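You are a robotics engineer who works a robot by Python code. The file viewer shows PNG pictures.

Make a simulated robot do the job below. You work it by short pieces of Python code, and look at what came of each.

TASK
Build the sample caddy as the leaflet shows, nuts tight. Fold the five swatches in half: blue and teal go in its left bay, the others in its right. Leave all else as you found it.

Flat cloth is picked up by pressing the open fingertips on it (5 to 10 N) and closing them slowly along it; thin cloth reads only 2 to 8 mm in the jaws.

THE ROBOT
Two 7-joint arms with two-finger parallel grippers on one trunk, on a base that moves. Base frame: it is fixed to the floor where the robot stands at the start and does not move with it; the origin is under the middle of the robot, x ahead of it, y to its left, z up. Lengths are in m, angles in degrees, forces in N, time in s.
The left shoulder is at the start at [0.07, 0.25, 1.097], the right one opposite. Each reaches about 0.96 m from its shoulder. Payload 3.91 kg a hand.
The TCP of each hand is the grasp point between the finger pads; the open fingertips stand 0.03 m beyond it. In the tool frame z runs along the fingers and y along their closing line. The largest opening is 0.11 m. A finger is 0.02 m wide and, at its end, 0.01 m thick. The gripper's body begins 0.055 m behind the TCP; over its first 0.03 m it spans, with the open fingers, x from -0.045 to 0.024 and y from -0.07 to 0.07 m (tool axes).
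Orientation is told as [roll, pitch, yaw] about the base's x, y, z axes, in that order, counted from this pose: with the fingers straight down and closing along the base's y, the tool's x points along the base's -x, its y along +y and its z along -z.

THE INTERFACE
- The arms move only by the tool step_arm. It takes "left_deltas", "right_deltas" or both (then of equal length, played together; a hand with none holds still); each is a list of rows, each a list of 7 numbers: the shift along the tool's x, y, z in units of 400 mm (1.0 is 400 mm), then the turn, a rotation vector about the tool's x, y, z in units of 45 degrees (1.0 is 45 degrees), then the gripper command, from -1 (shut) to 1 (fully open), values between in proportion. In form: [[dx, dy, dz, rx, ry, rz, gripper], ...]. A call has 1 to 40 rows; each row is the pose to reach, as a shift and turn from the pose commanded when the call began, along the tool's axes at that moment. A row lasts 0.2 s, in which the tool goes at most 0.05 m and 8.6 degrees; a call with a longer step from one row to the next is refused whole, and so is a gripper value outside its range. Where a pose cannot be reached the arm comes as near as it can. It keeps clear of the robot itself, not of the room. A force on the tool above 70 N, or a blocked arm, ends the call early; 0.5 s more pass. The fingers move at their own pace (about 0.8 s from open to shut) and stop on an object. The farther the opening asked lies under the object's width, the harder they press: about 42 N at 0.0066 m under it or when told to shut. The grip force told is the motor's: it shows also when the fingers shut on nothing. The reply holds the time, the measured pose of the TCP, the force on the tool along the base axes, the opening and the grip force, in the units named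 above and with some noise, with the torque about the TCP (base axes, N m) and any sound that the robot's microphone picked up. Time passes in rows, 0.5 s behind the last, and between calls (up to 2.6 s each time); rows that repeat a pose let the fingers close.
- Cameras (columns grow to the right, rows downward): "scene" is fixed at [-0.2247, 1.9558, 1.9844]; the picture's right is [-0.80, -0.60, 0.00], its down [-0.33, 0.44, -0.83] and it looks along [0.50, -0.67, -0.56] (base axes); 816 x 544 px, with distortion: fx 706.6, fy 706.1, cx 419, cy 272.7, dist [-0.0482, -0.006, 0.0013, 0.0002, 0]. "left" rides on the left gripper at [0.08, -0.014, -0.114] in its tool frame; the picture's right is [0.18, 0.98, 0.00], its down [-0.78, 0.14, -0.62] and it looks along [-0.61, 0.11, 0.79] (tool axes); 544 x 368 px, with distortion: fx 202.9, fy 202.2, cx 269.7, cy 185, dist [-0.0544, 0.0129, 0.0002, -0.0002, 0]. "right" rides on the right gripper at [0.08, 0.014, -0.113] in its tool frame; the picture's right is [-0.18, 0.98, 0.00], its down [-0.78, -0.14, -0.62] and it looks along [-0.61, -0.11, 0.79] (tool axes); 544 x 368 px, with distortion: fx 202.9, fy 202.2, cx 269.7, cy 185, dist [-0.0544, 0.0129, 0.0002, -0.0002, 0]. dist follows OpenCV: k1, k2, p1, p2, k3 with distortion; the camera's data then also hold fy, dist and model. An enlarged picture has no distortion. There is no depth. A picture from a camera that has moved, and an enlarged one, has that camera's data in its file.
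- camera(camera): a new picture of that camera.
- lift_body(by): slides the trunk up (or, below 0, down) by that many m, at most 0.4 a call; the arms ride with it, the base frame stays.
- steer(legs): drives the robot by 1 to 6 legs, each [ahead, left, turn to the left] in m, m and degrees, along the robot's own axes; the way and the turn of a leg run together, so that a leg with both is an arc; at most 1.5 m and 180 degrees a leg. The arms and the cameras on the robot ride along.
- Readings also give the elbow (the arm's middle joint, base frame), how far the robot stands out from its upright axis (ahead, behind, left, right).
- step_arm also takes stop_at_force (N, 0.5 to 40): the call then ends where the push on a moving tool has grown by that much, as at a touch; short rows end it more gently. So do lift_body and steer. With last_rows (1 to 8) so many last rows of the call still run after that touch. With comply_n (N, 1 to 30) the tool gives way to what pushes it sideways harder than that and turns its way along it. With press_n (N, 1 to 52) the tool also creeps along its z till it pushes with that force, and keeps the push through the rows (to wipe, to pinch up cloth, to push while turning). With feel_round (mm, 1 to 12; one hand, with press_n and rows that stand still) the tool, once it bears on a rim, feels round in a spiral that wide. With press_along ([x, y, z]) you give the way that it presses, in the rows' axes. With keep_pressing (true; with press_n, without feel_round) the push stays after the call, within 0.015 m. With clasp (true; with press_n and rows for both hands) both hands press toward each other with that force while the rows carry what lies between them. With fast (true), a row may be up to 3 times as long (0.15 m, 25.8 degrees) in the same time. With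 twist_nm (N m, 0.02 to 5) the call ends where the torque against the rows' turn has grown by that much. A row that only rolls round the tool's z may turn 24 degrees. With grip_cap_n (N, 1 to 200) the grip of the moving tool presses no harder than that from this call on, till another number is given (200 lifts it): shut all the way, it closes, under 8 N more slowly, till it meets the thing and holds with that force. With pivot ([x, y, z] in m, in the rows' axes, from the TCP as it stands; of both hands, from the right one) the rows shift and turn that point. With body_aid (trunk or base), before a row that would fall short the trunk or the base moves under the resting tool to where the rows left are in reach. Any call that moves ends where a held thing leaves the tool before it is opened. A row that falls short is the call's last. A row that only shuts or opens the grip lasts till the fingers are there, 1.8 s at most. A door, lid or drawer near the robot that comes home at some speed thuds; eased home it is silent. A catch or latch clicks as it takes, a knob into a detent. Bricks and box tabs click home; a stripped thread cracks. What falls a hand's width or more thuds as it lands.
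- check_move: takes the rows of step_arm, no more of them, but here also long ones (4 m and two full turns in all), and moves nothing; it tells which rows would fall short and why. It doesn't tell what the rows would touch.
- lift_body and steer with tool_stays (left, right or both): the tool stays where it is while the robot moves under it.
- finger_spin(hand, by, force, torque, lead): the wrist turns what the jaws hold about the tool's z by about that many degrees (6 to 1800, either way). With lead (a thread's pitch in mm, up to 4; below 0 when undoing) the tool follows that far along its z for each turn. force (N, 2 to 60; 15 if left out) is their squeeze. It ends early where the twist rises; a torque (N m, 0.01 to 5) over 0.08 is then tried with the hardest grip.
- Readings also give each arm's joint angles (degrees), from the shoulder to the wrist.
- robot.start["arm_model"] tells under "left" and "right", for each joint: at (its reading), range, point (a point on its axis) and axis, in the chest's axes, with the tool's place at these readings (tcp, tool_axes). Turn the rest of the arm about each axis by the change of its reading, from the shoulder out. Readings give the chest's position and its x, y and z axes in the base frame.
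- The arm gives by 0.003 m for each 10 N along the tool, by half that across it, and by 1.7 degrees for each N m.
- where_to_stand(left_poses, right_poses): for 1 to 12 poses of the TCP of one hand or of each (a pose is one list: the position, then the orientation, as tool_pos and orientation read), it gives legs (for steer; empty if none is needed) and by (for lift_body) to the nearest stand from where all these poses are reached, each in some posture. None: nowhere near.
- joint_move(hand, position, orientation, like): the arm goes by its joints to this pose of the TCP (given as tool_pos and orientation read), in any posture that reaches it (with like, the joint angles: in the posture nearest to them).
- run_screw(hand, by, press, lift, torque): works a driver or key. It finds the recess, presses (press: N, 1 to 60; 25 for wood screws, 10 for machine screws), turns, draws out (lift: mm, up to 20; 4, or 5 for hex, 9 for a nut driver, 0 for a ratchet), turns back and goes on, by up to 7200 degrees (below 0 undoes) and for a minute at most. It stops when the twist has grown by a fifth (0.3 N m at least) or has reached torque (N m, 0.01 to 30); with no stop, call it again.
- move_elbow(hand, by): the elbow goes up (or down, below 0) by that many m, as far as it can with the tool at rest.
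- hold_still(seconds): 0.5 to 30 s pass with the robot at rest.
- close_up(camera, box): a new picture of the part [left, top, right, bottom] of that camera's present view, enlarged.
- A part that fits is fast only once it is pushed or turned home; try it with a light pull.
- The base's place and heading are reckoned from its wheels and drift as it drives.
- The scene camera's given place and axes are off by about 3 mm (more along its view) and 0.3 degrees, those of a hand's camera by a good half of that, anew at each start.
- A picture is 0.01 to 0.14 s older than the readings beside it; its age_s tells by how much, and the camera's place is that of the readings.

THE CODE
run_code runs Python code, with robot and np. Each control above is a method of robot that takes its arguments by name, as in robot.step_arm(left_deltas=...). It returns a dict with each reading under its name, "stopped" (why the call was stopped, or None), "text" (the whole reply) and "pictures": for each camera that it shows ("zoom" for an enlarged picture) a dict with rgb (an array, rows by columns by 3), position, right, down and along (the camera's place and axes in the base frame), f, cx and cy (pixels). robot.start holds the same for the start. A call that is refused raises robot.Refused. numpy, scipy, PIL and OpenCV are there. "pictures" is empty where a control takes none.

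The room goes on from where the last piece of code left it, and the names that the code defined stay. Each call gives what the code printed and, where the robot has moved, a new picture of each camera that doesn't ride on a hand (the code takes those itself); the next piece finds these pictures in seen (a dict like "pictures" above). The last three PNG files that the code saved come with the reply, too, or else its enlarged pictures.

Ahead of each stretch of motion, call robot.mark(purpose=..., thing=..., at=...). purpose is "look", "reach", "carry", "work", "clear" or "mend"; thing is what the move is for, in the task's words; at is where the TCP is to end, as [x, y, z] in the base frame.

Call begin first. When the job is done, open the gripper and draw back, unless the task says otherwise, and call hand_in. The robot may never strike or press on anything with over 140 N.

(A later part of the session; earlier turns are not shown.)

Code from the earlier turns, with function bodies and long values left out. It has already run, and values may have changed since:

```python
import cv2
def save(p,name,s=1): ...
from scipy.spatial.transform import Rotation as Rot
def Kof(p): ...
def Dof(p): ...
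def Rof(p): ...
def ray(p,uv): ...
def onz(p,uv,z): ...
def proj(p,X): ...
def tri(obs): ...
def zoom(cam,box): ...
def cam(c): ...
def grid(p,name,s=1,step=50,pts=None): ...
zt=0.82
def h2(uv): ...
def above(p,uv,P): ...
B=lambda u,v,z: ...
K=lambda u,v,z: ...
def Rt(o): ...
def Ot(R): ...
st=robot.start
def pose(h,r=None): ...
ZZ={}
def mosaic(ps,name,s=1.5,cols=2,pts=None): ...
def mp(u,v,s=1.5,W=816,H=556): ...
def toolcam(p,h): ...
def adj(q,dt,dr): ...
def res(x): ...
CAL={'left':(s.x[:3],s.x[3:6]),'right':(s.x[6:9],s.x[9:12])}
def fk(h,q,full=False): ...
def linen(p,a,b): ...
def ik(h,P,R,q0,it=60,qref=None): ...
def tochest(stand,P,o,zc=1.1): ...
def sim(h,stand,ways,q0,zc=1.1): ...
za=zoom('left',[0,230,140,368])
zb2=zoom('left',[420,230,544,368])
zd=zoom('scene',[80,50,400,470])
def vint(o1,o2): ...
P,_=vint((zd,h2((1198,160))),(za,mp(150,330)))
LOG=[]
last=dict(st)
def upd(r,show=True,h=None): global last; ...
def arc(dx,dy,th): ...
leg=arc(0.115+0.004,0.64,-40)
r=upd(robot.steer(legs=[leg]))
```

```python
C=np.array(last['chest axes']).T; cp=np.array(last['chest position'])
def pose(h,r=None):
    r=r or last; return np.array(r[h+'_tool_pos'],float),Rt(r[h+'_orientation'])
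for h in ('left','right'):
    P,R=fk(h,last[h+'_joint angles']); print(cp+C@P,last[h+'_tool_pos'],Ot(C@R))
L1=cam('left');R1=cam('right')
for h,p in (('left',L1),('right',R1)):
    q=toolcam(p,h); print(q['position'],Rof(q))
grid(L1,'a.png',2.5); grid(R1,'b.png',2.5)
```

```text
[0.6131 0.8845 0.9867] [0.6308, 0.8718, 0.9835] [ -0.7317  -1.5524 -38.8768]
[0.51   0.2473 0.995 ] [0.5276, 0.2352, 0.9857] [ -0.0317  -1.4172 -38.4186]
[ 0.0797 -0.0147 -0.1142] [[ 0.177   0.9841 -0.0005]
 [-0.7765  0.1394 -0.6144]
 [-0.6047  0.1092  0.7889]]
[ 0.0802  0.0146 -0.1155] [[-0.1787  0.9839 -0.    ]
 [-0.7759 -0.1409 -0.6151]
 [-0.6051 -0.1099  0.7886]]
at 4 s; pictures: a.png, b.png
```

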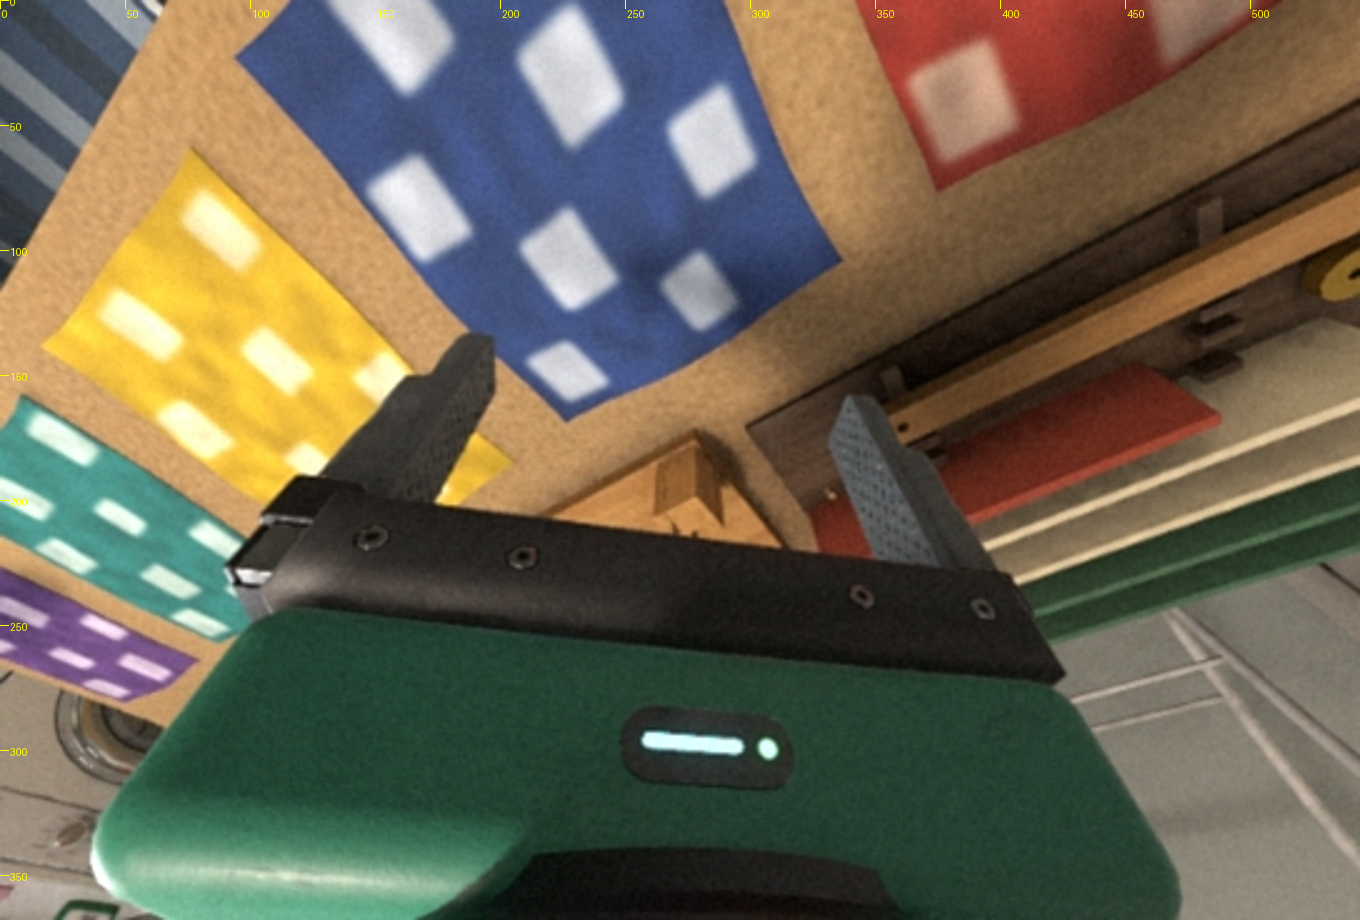

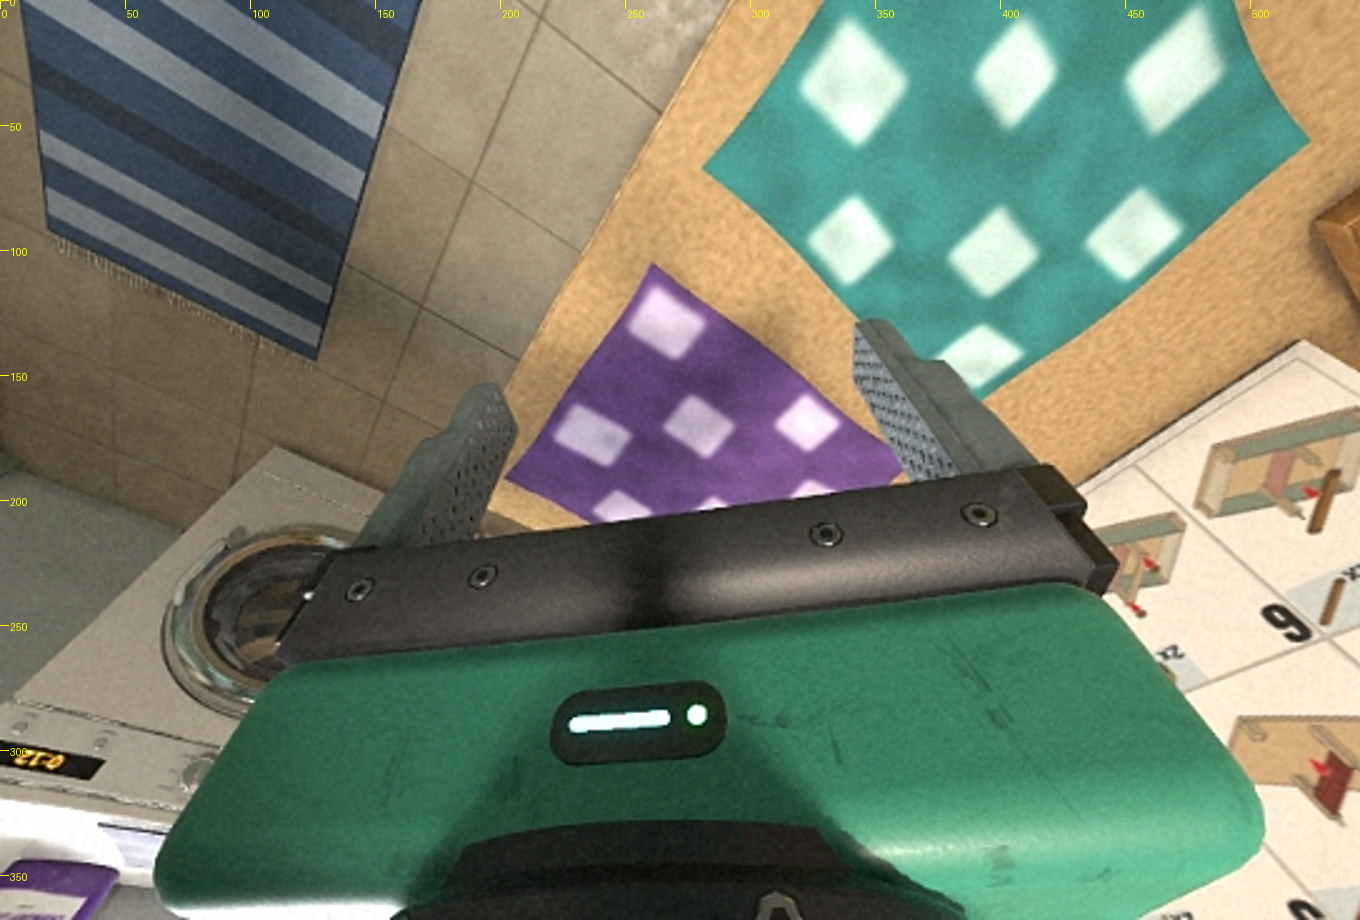

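```python
def calib(p,h):
    P,R=pose(h); dt,dr=CAL[h]; q=dict(p); q['position']=np.array(p['position'])+R@dt; M=R@Rot.from_rotvec(dr).as_matrix()@R.T
    for k in ('right','down','along'): q[k]=M@np.array(p[k])
    return q
def hc(h): return calib(cam(h),h)
def hz(h,box): return calib(zoom(h,box),h)
L1=hc('left')
def px(u,v,s): return ((u+.5)/s-.5,(v+.5)/s-.5)
pairs=[((0.467,0.752),(236,57)),((0.682,0.953),(843,261)),((0.695,0.766),(568,421)),((0.672,1.005),(937,191)),((0.479,0.699),(192,148)),((0.492,0.512),(43,347)),((0.705,0.714),(514,463)),((0.7366,0.8371),(696,430)),((0.7525,0.8659),(746,426))]
for z in (0.815,0.82,0.825):
    A=np.array([a for a,b in pairs]);Bq=np.array([onz(L1,px(*b,2.5),z)[:2] for a,b in pairs])
    M,_=cv2.estimateAffinePartial2D(A*1000,Bq*1000,method=cv2.LMEDS); print(z,'scale',np.hypot(M[0,0],M[1,0]),'rot',np.degrees(np.arctan2(M[1,0],M[0,0]))); 
    if z==0.82: print((Bq-A).round(4))
```

```text
0.815 scale 1.0261450976942368 rot 0.49561498496507683
0.82 scale 1.007769391258797 rot 0.4956154633041625
[[-0.0109 -0.0077]
 [-0.0131 -0.0038]
 [-0.0114 -0.0042]
 [-0.0144 -0.0043]
 [-0.0123 -0.0065]
 [-0.0106 -0.0099]
 [-0.0108 -0.0061]
 [-0.0079 -0.0053]
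 [-0.0115 -0.0041]]
0.825 scale 0.9893935843577105 rot 0.4956181214220638
at 4 s; pictures: none, as the robot has not moved
```

```python
from scipy.spatial.transform import Slerp
GR={'left':1.0,'right':1.0}
def g_of(w): return float(np.clip(w/0.055-1,-1,1))
def mkrow(P0,R0,P,R,g):
    return [float(v) for v in np.r_[R0.T@(np.array(P)-P0)/0.4, np.degrees(Rot.from_matrix(R0.T@R).as_rotvec())/45, g]]
def asR(o,Rprev):
    if o is None: return Rprev
    o=np.array(o,float)
    if o.ndim==0: return Rt([0,0,float(o)])
    return Rt(o) if o.ndim==1 else o
def plan(h,ways,v=0.04,w=7.0,rad=0.04,n=None,ease=True,start=None):
    """ways: (P, ori, gap or None). returns list of (P,R,g) along a path with rounded corners"""
    P0,R0=start or pose(h); Ps=[P0];Rs=[R0];gs=[GR[h]]
    for wy in ways:
        Ps.append(np.array(wy[0],float)); Rs.append(asR(wy[1] if len(wy)>1 else None,Rs[-1])); gs.append(gs[-1] if len(wy)<3 or wy[2] is None else g_of(wy[2]))
    seg=[max(np.linalg.norm(Ps[i+1]-Ps[i])/v,np.degrees(Rot.from_matrix(Rs[i].T@Rs[i+1]).magnitude())/w,1e-3) for i in range(len(ways))]
    T=np.r_[0,np.cumsum(seg)]; sl=Slerp(T,Rot.from_matrix(np.array(Rs))); Ps=np.array(Ps)
    def pos(t):
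        p=np.array([np.interp(t,T,Ps[:,k]) for k in range(3)])
        for i in range(1,len(T)-1):
            la,lb=np.linalg.norm(Ps[i]-Ps[i-1]),np.linalg.norm(Ps[i+1]-Ps[i])
            if min(la,lb)<1e-5 or rad<=0: continue
            ta,tb=seg[i-1]*min(.5,rad/la),seg[i]*min(.5,rad/lb)
            if T[i]-ta<t<T[i]+tb:
                a=Ps[i]+(Ps[i-1]-Ps[i])*ta/seg[i-1]; b=Ps[i]+(Ps[i+1]-Ps[i])*tb/seg[i]
                u=.5*(t-T[i]+ta)/ta if t<T[i] else .5+.5*(t-T[i])/tb
                p=(1-u)**2*a+2*u*(1-u)*Ps[i]+u*u*b
        return p
    N=n or max(1,int(np.ceil(T[-1]+(1.5 if ease and T[-1]>1.5 else 0))))
    while True:
        wts=np.ones(N)
        if ease and N>=4: wts[0]=.55; wts[-1]=.35; wts[-2]=.7
        ts=np.minimum(np.cumsum(wts)/wts.sum()*T[-1],T[-1])
        out=[(pos(t),sl(t).as_matrix(),float(np.interp(t,T,gs))) for t in ts]
        seq=[(P0,R0,0)]+out
        ok=all(np.linalg.norm(a[0]-b[0])<0.0495 and np.degrees(Rot.from_matrix(a[1].T@b[1]).magnitude())<8.5 for a,b in zip(seq,seq[1:]))
        if ok or n: return out
        N+=1
def rows_of(h,pl):
    P0,R0=pose(h); return [mkrow(P0,R0,*x) for x in pl]
def go(h,ways,v=0.04,w=7.0,rad=0.04,n=None,ease=True,hold=0,show=True,check=True,**kw):
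    pl=plan(h,ways,v,w,rad,n,ease); pl+= [pl[-1]]*hold; rows=rows_of(h,pl)
    if check:
        c=robot.check_move(**{h+'_deltas':rows})
        if 'every row is in reach' not in c['text']: print('CHECK:',c['text']); raise RuntimeError('not in reach')
    r=robot.step_arm(**{h+'_deltas':rows},**kw); GR[h]=rows[-1][6]
    return upd(r,show,h)
robot.mark(purpose='reach',thing='red divider panel',at=[0.815,0.995,1.0])
r=go('left',[((0.815,0.995,1.0),-84,0.09)])
L2=hc('left'); grid(L2,'a.png',3)
```

```text
left pos [0.8138, 0.9945, 1.0017] ori [0.0, 0.0, -84.0] F [0.1, 0.1, 0.1] M [-0.01, 0.01, 0.0] gap 0.09 gf 0.1 q [55.9, 113.0, -55.5, 98.7, 102.9, -90.4, -55.4] elb [0.4761, 1.155, 1.186]
t 6.8 stopped None {"left joints allow a turn about the tool's z of": [110.0, -260.0]}
at 7 s; pictures: scene, a.png
```

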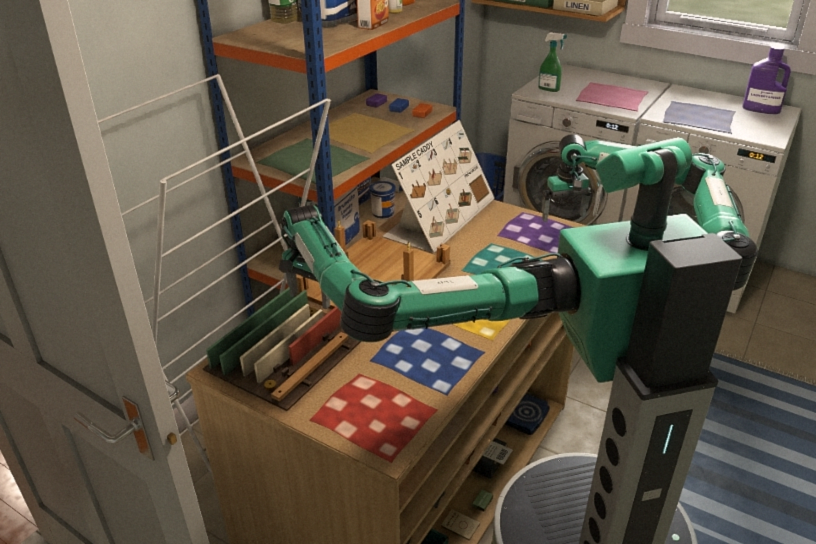

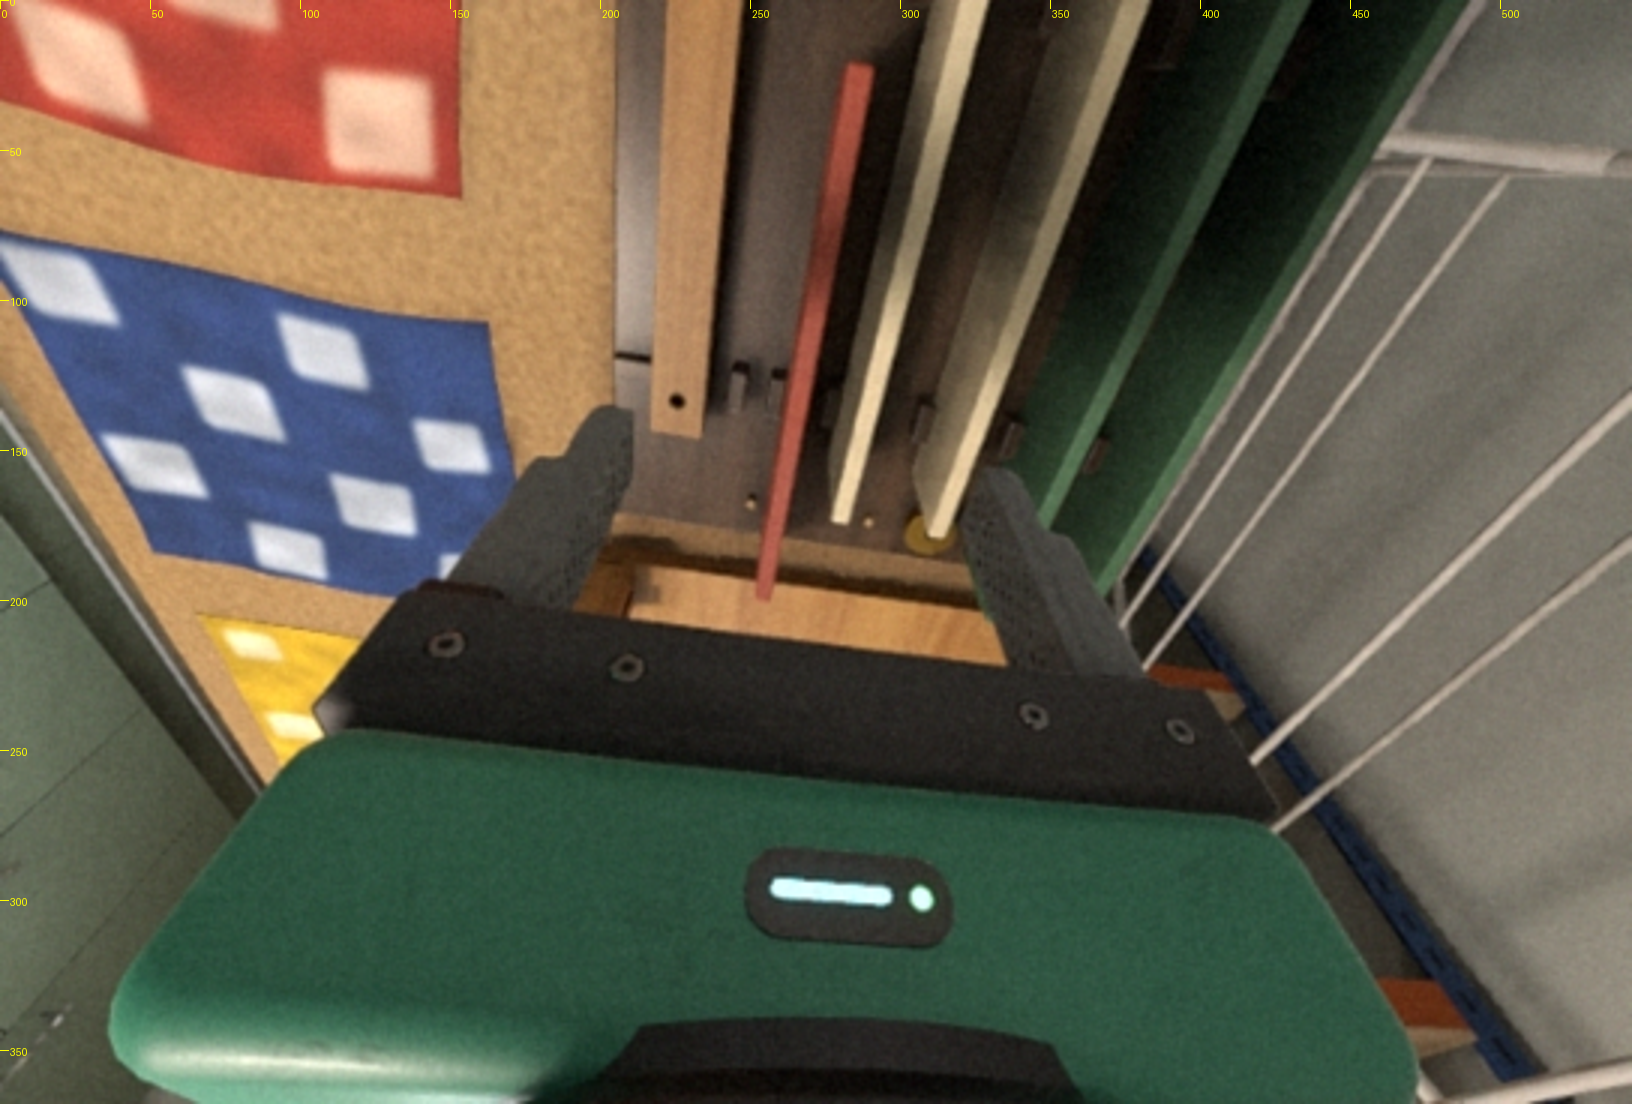

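```python
Za=hz('left',[240,0,331,62]); Zb=hz('left',[235,150,326,212]); Zc=hz('left',[200,95,291,157]); Zd=hz('left',[330,0,500,115])
mosaic([Za,Zb,Zc,Zd],'a.png')
```

```text
at 7 s; pictures: a.png
```

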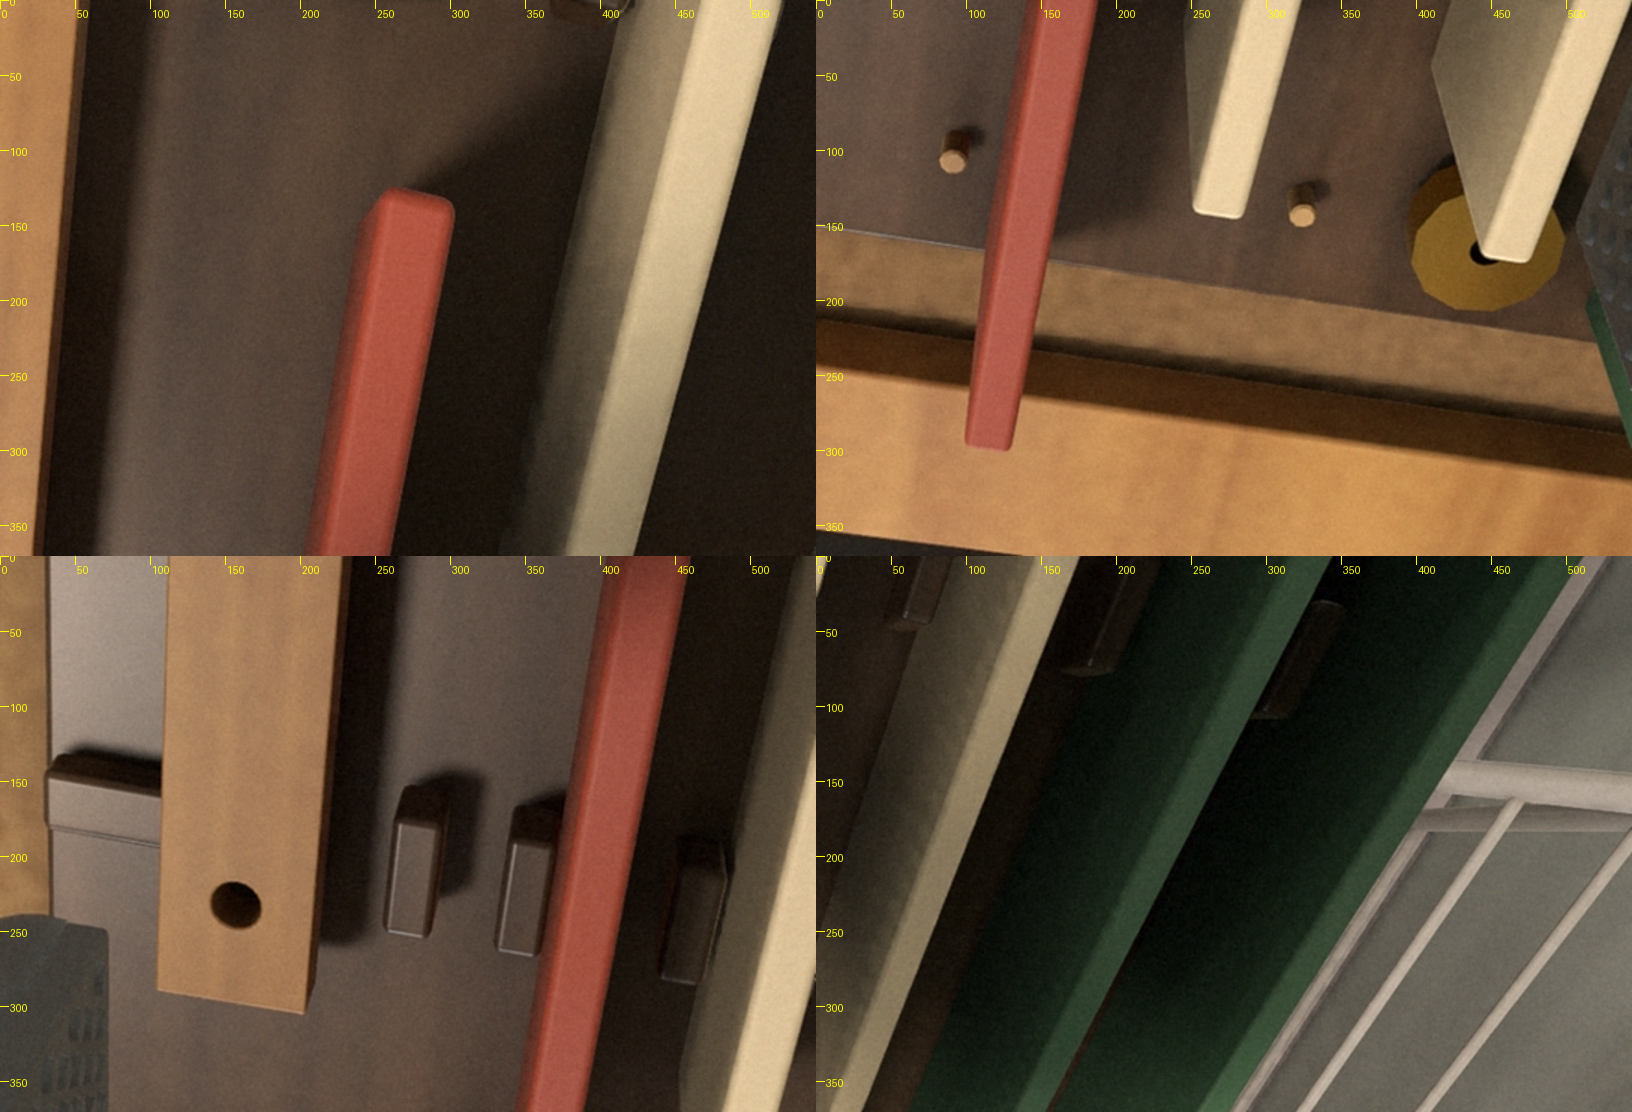

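```python
def ang(a,b): return np.degrees(np.arctan2(b[1]-a[1],b[0]-a[0]))
for z in (0.882,0.886,0.890):
    a1,a2=onz(Za,mp(386,186),z),onz(Za,mp(456,200),z); b1,b2=onz(Zb,mp(964,447),z),onz(Zb,mp(1011,452),z)
    a,b=(a1+a2)/2,(b1+b2)/2; print(z,(a+b)/2,'len',np.linalg.norm(a-b),'ang',ang(b,a),'th',np.linalg.norm(a1-a2),np.linalg.norm(b1-b2))
z=0.886
c2e=(onz(Zb,mp(1192,212),z)+onz(Zb,mp(1243,220),z))/2; c2m=(onz(Za,mp(567,550),z)+onz(Za,mp(635,550),z))/2; c2t=(onz(Za,mp(703,2),z)+onz(Za,mp(783,2),z))/2
c1e=(onz(Zb,mp(1479,257),z)+onz(Zb,mp(1531,264),z))/2
print(c2e,c2m,c2t,ang(c2e,c2t),c1e)
print('tri red end',tri([(L1,px(1221,418,2.5)),(Za,mp(420,193))]))
print('tri hole',tri([(L1,px(903,427,2.5)),(Zc,mp(236,905))]))
print('tri blue',tri([(L1,px(843,261,2.5)),(L2,px(489,322,3))]),tri([(L1,px(937,191,2.5)),(L2,px(461,198,3))]))
print('nut2',onz(Zb,mp(1487,250),0.845))
```

```text
0.882 [0.8153 0.9748 0.882 ] len 0.22060108042496268 ang 95.98290876672009 th 0.007583484935775079 0.008083188394974399
0.886 [0.8149 0.9765 0.886 ] len 0.21677323209801866 ang 95.98290876672014 th 0.0074518970484088905 0.007942929702158942
0.89 [0.8144 0.9782 0.89  ] len 0.21294538377107458 ang 95.9829087667201 th 0.00732030916104267 0.0078026710093434684
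[0.8485 0.9251 0.886 ] [0.8342 1.0602 0.886 ] [0.8293 1.107  0.886 ] 96.01272286708861 [0.8938 0.9297 0.886 ]
tri red end (array([0.8028, 1.085 , 0.8873]), [0.001, 0.001])
tri hole (array([0.7645, 0.9467, 0.8509]), [0.0011, 0.0011])
tri blue (array([0.6687, 0.9481, 0.8221]), [0.0009, 0.0009]) (array([0.6574, 0.9992, 0.8219]), [0.001, 0.001])
nut2 [0.9082 0.9053 0.845 ]
at 7 s; pictures: none, as the robot has not moved
```

```python
robot.mark(purpose='reach',thing='red divider panel',at=[0.8147,0.9773,0.900])
r=go('left',[((0.8147,0.9773,0.926),-84,0.017)],v=0.025)
Z=hz('left',[170,0,400,200]); P,R=pose('left')
u=np.array([-np.sin(np.radians(6)),np.cos(np.radians(6)),0]); nrm=np.array([u[1],-u[0],0]); c=np.array([0.8147,0.9773,0.888])
grid(Z,'a.png',2.5,pts=[c+u*t+nrm*s for t in (0,.03,.06,.08) for s in (-.004,.004,.024,.032)])
q=adj(toolcam(ZZ['L1'],'left'),*CAL['left']) if False else None
```

```text
left pos [0.8139, 0.9776, 0.9255] ori [-0.1, 0.1, -83.9] F [0.0, 0.1, 0.1] M [0.01, -0.01, 0.0] gap 0.0173 gf 0.1 q [54.0, 111.1, -63.8, 101.6, 100.5, -79.9, -52.6] elb [0.489, 1.1509, 1.179]
t 8.2 stopped None {"left joints allow a turn about the tool's z of": [120.0, -260.0]}
at 8 s; pictures: scene, a.png
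```

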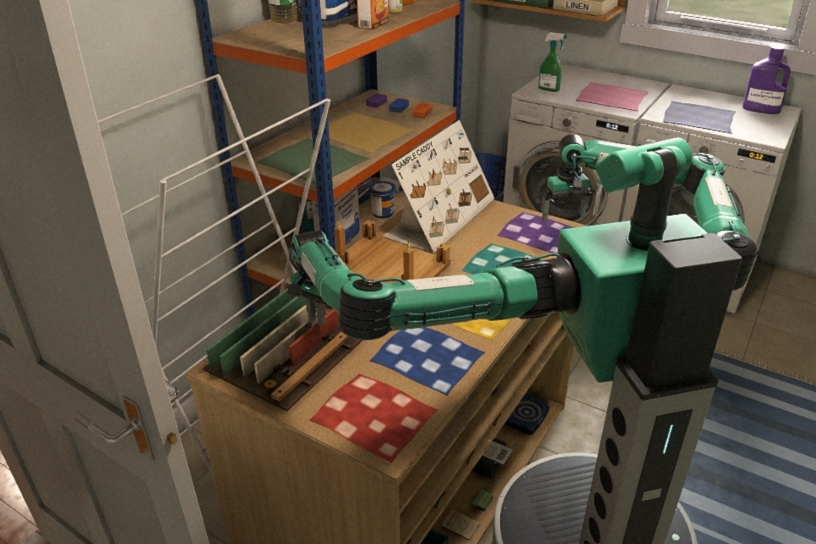

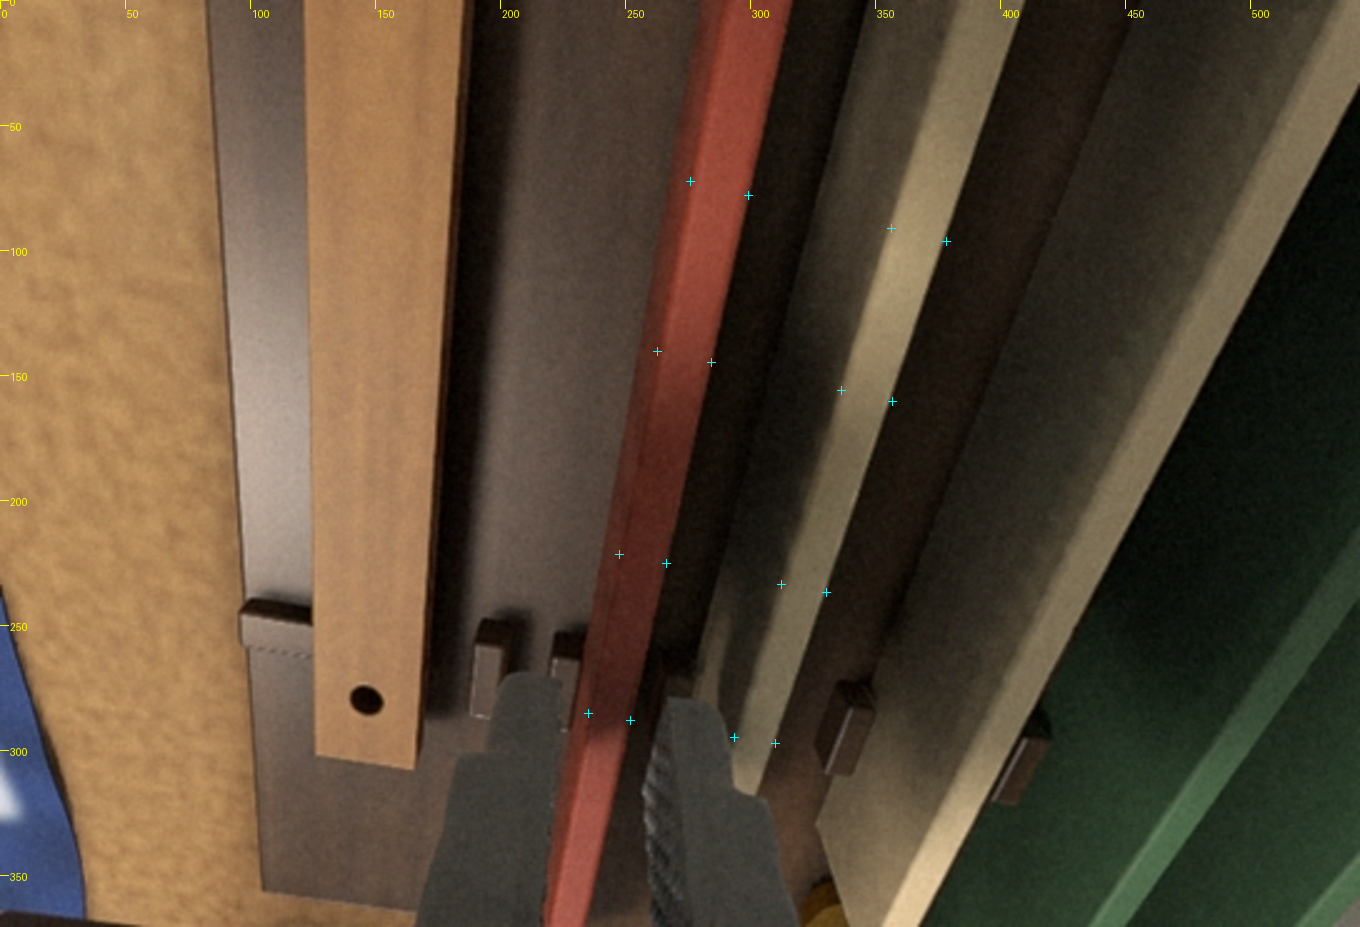

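```python
def grip(h,w,n=1,show=True,**kw):
    g=g_of(w); r=robot.step_arm(**{h+'_deltas':[[0,0,0,0,0,0,g]]*n},**kw); GR[h]=g; return upd(r,show,h)
pl=plan('left',[((0.8147,0.9773,0.899),-84,0.017)],v=0.012); pl.append((pl[-1][0],pl[-1][1],-1.0))
r=upd(robot.step_arm(left_deltas=rows_of('left',pl)),h='left'); GR['left']=-1
Gp=pose('left')
Z=hz('left',[170,0,400,200]); grid(Z,'a.png',2,pts=[c+u*t+nrm*s for t in (0,.03,.06,.08) for s in (-.004,.004,.024,.032)])
```

```text
left pos [0.8149, 0.9769, 0.8996] ori [0.0, -0.2, -84.3] F [0.3, -0.3, 1.2] M [0.08, 0.08, 0.01] gap 0.0068 gf 42.2 q [53.2, 110.4, -66.7, 101.5, 99.8, -75.9, -53.0] elb [0.494, 1.1491, 1.1769]
t 9.8 stopped None {"left joints allow a turn about the tool's z of": [120.0, -220.0]}
at 10 s; pictures: scene, a.png
```

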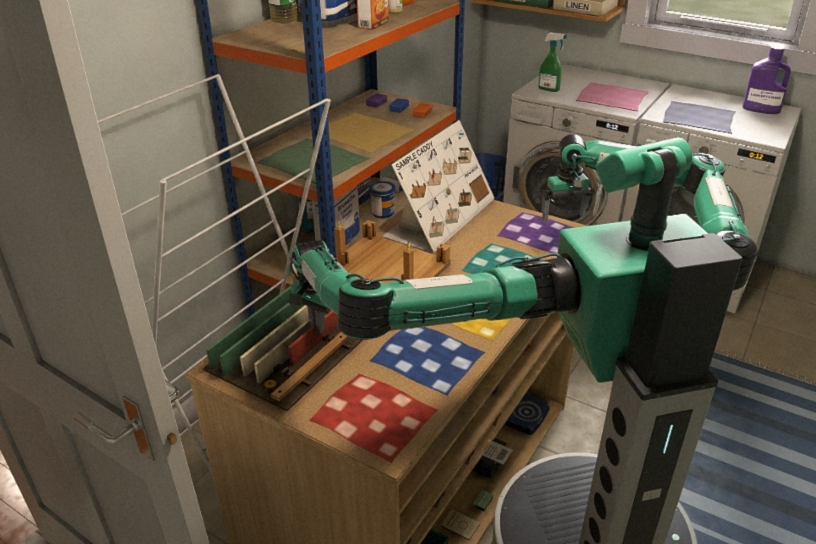

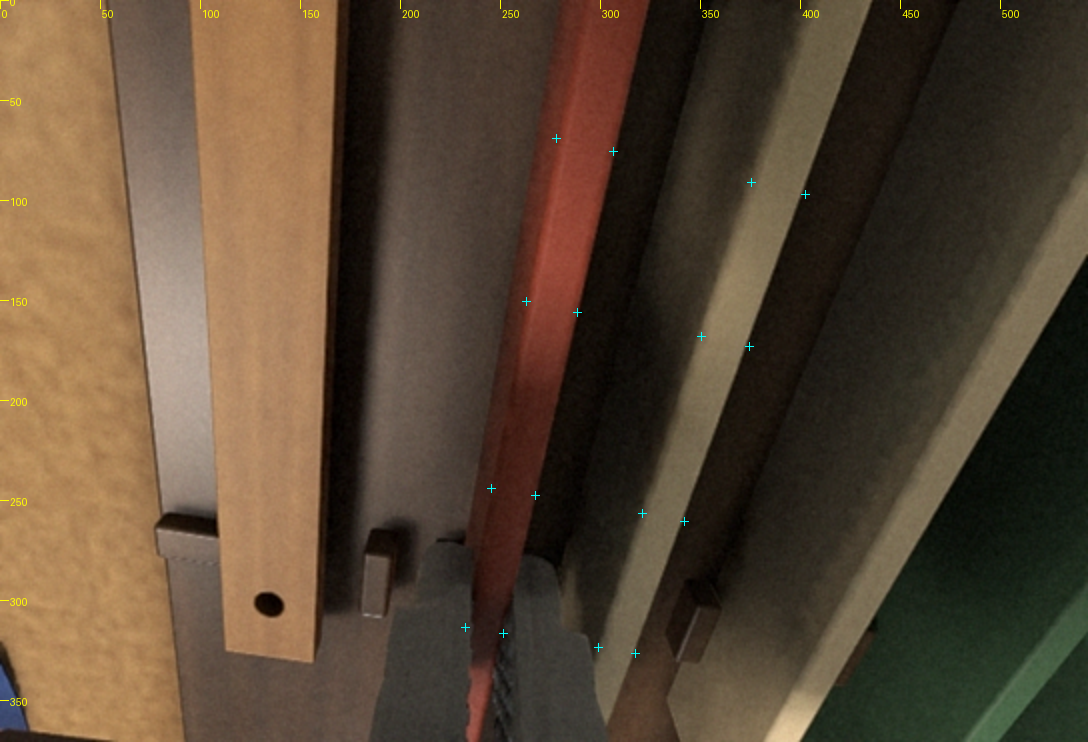

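```python
robot.mark(purpose='carry',thing='red divider panel',at=[0.87,0.715,1.09])
r=go('left',[((0.8149,0.9769,1.0),-84),((0.83,0.92,1.09),-65),((0.868,0.715,1.09),6)],v=0.04)
L3=hc('left'); grid(L3,'a.png',3)
```

```text
left pos [0.8684, 0.715, 1.0894] ori [0.0, 0.0, 6.2] F [0.2, 0.2, -0.7] M [-0.03, 0.04, -0.01] gap 0.0068 gf 41.4 q [-21.6, 123.4, 20.1, 90.1, 120.8, -85.3, 56.1] elb [0.612, 0.9882, 1.301]
t 14.0 stopped None {"left joints allow a turn about the tool's z of": [230.0, -130.0]}
at 14 s; pictures: scene, a.png
```

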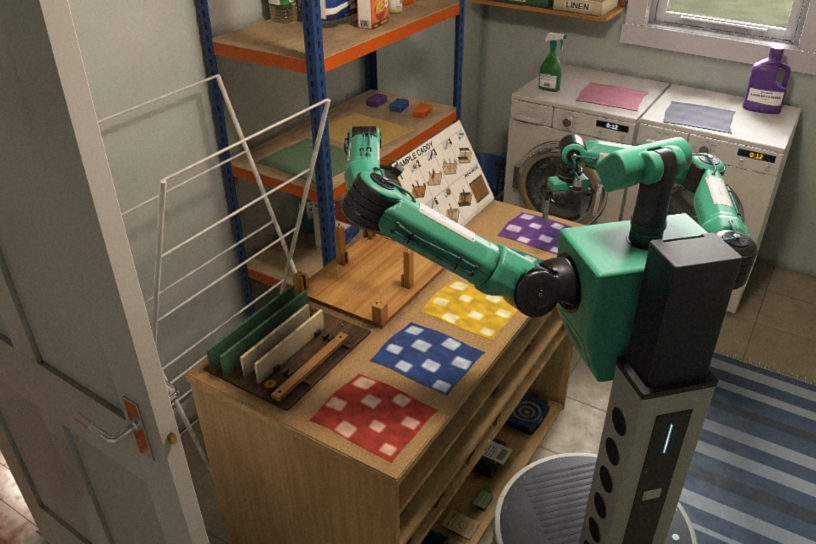

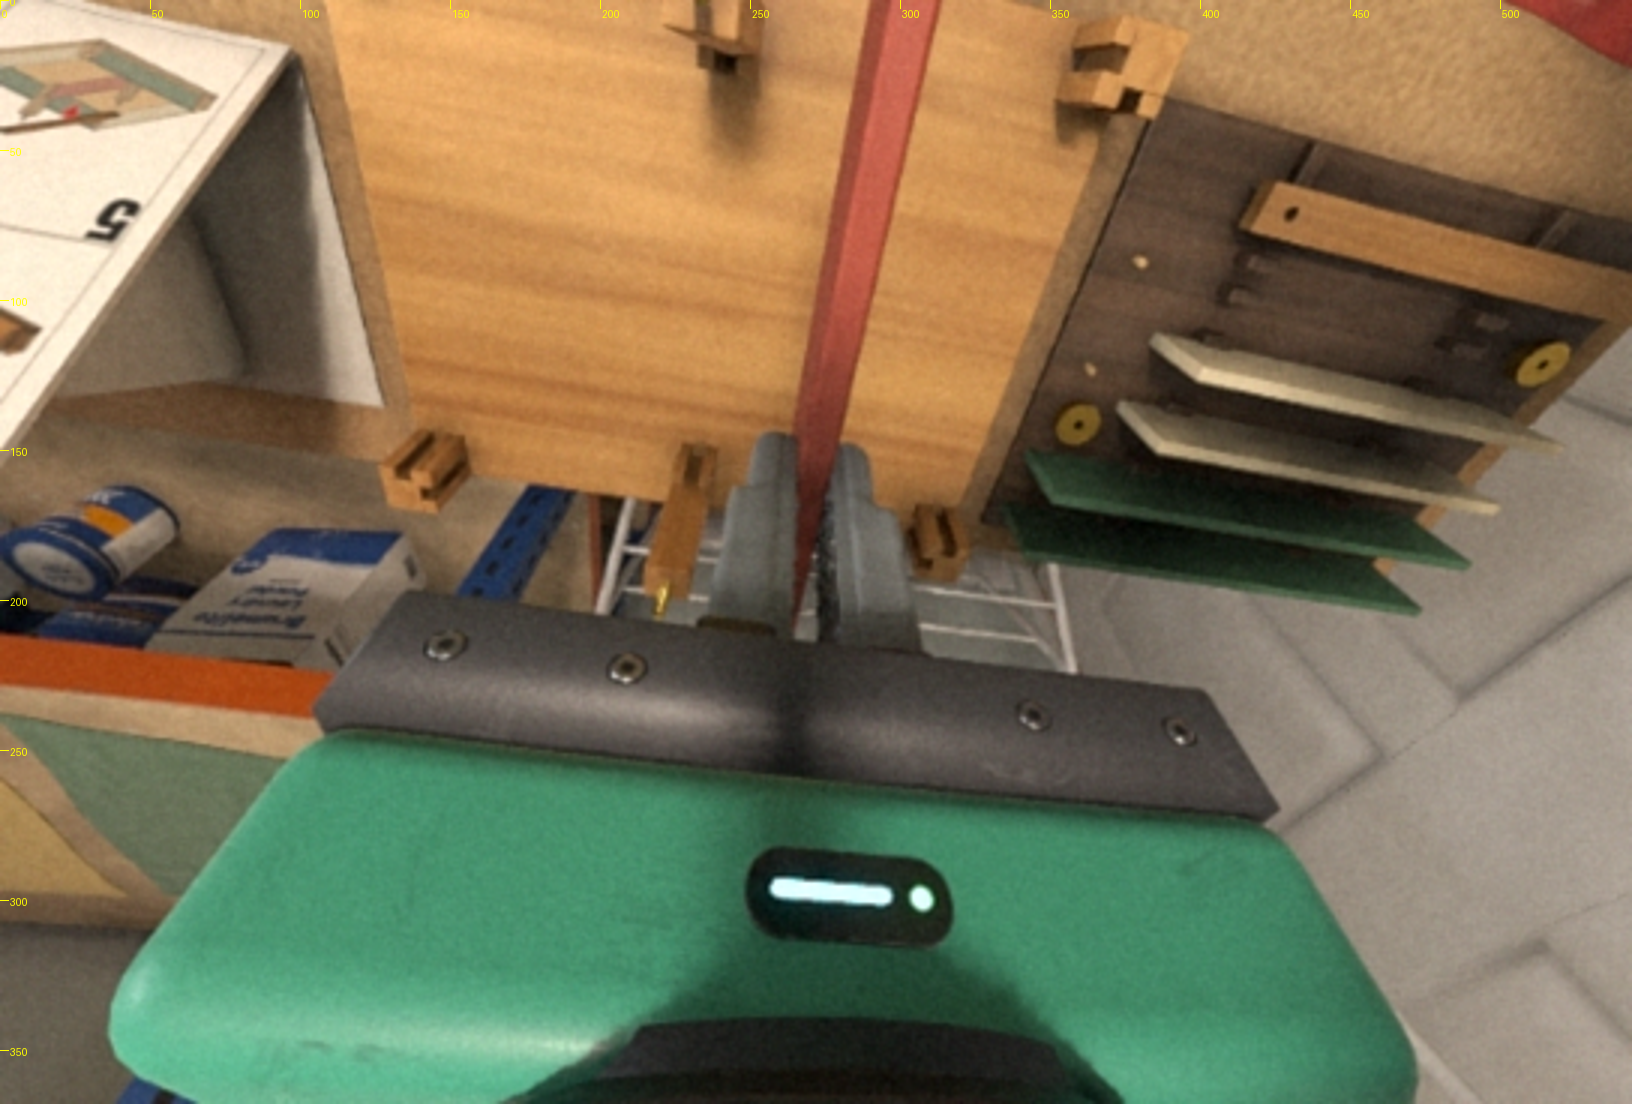

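```python
Za=hz('left',[195,0,286,62]); Zb=hz('left',[180,143,271,205]); Zc=hz('left',[325,0,416,62]); Zd=hz('left',[100,120,191,182]); Ze=hz('left',[275,145,366,207])
mosaic([Za,Zb],'a.png',s=3,cols=1); mosaic([Zc,Zd],'b.png',s=3,cols=1); grid(Ze,'c.png',3)
V3=dict(a=Za,b=Zb,c=Zc,d=Zd,e=Ze)
```

```text
at 14 s; pictures: c.png
```

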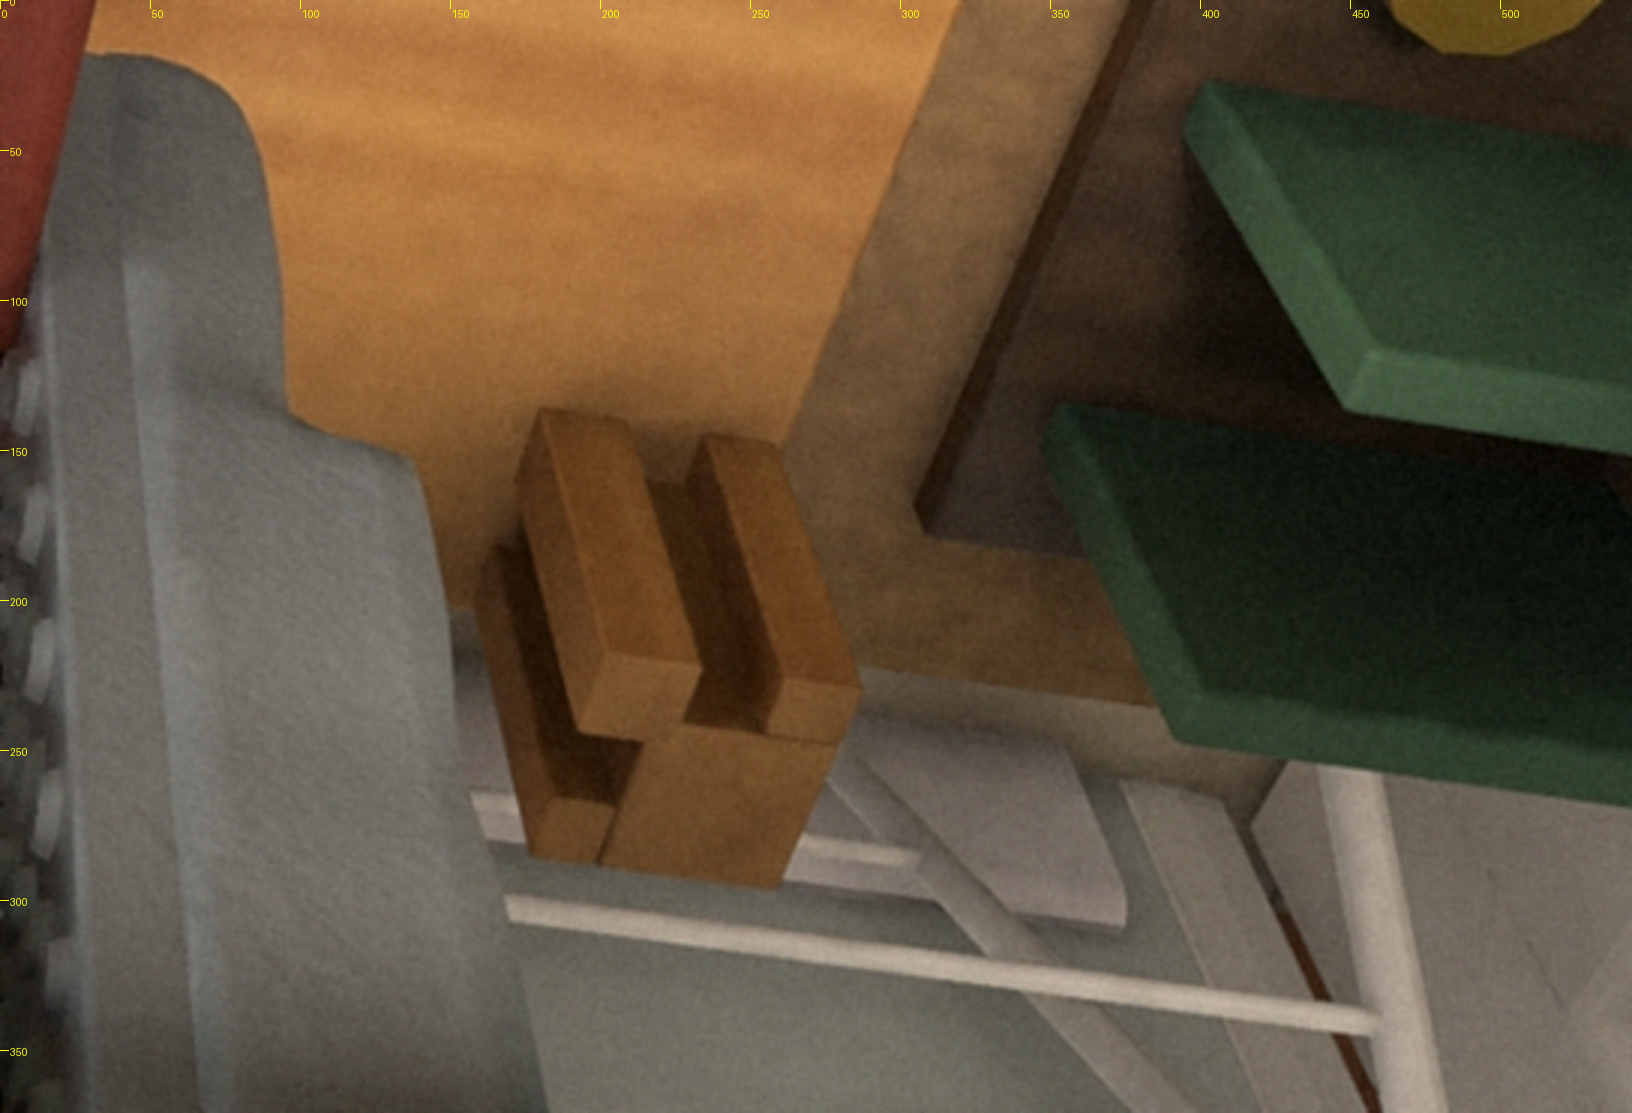

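```python
grid(Za,'a.png',3); grid(Zb,'b.png',3); mosaic([Zc,Zd],'c.png',s=1.5)
```

```text
at 14 s; pictures: a.png, b.png, c.png
```

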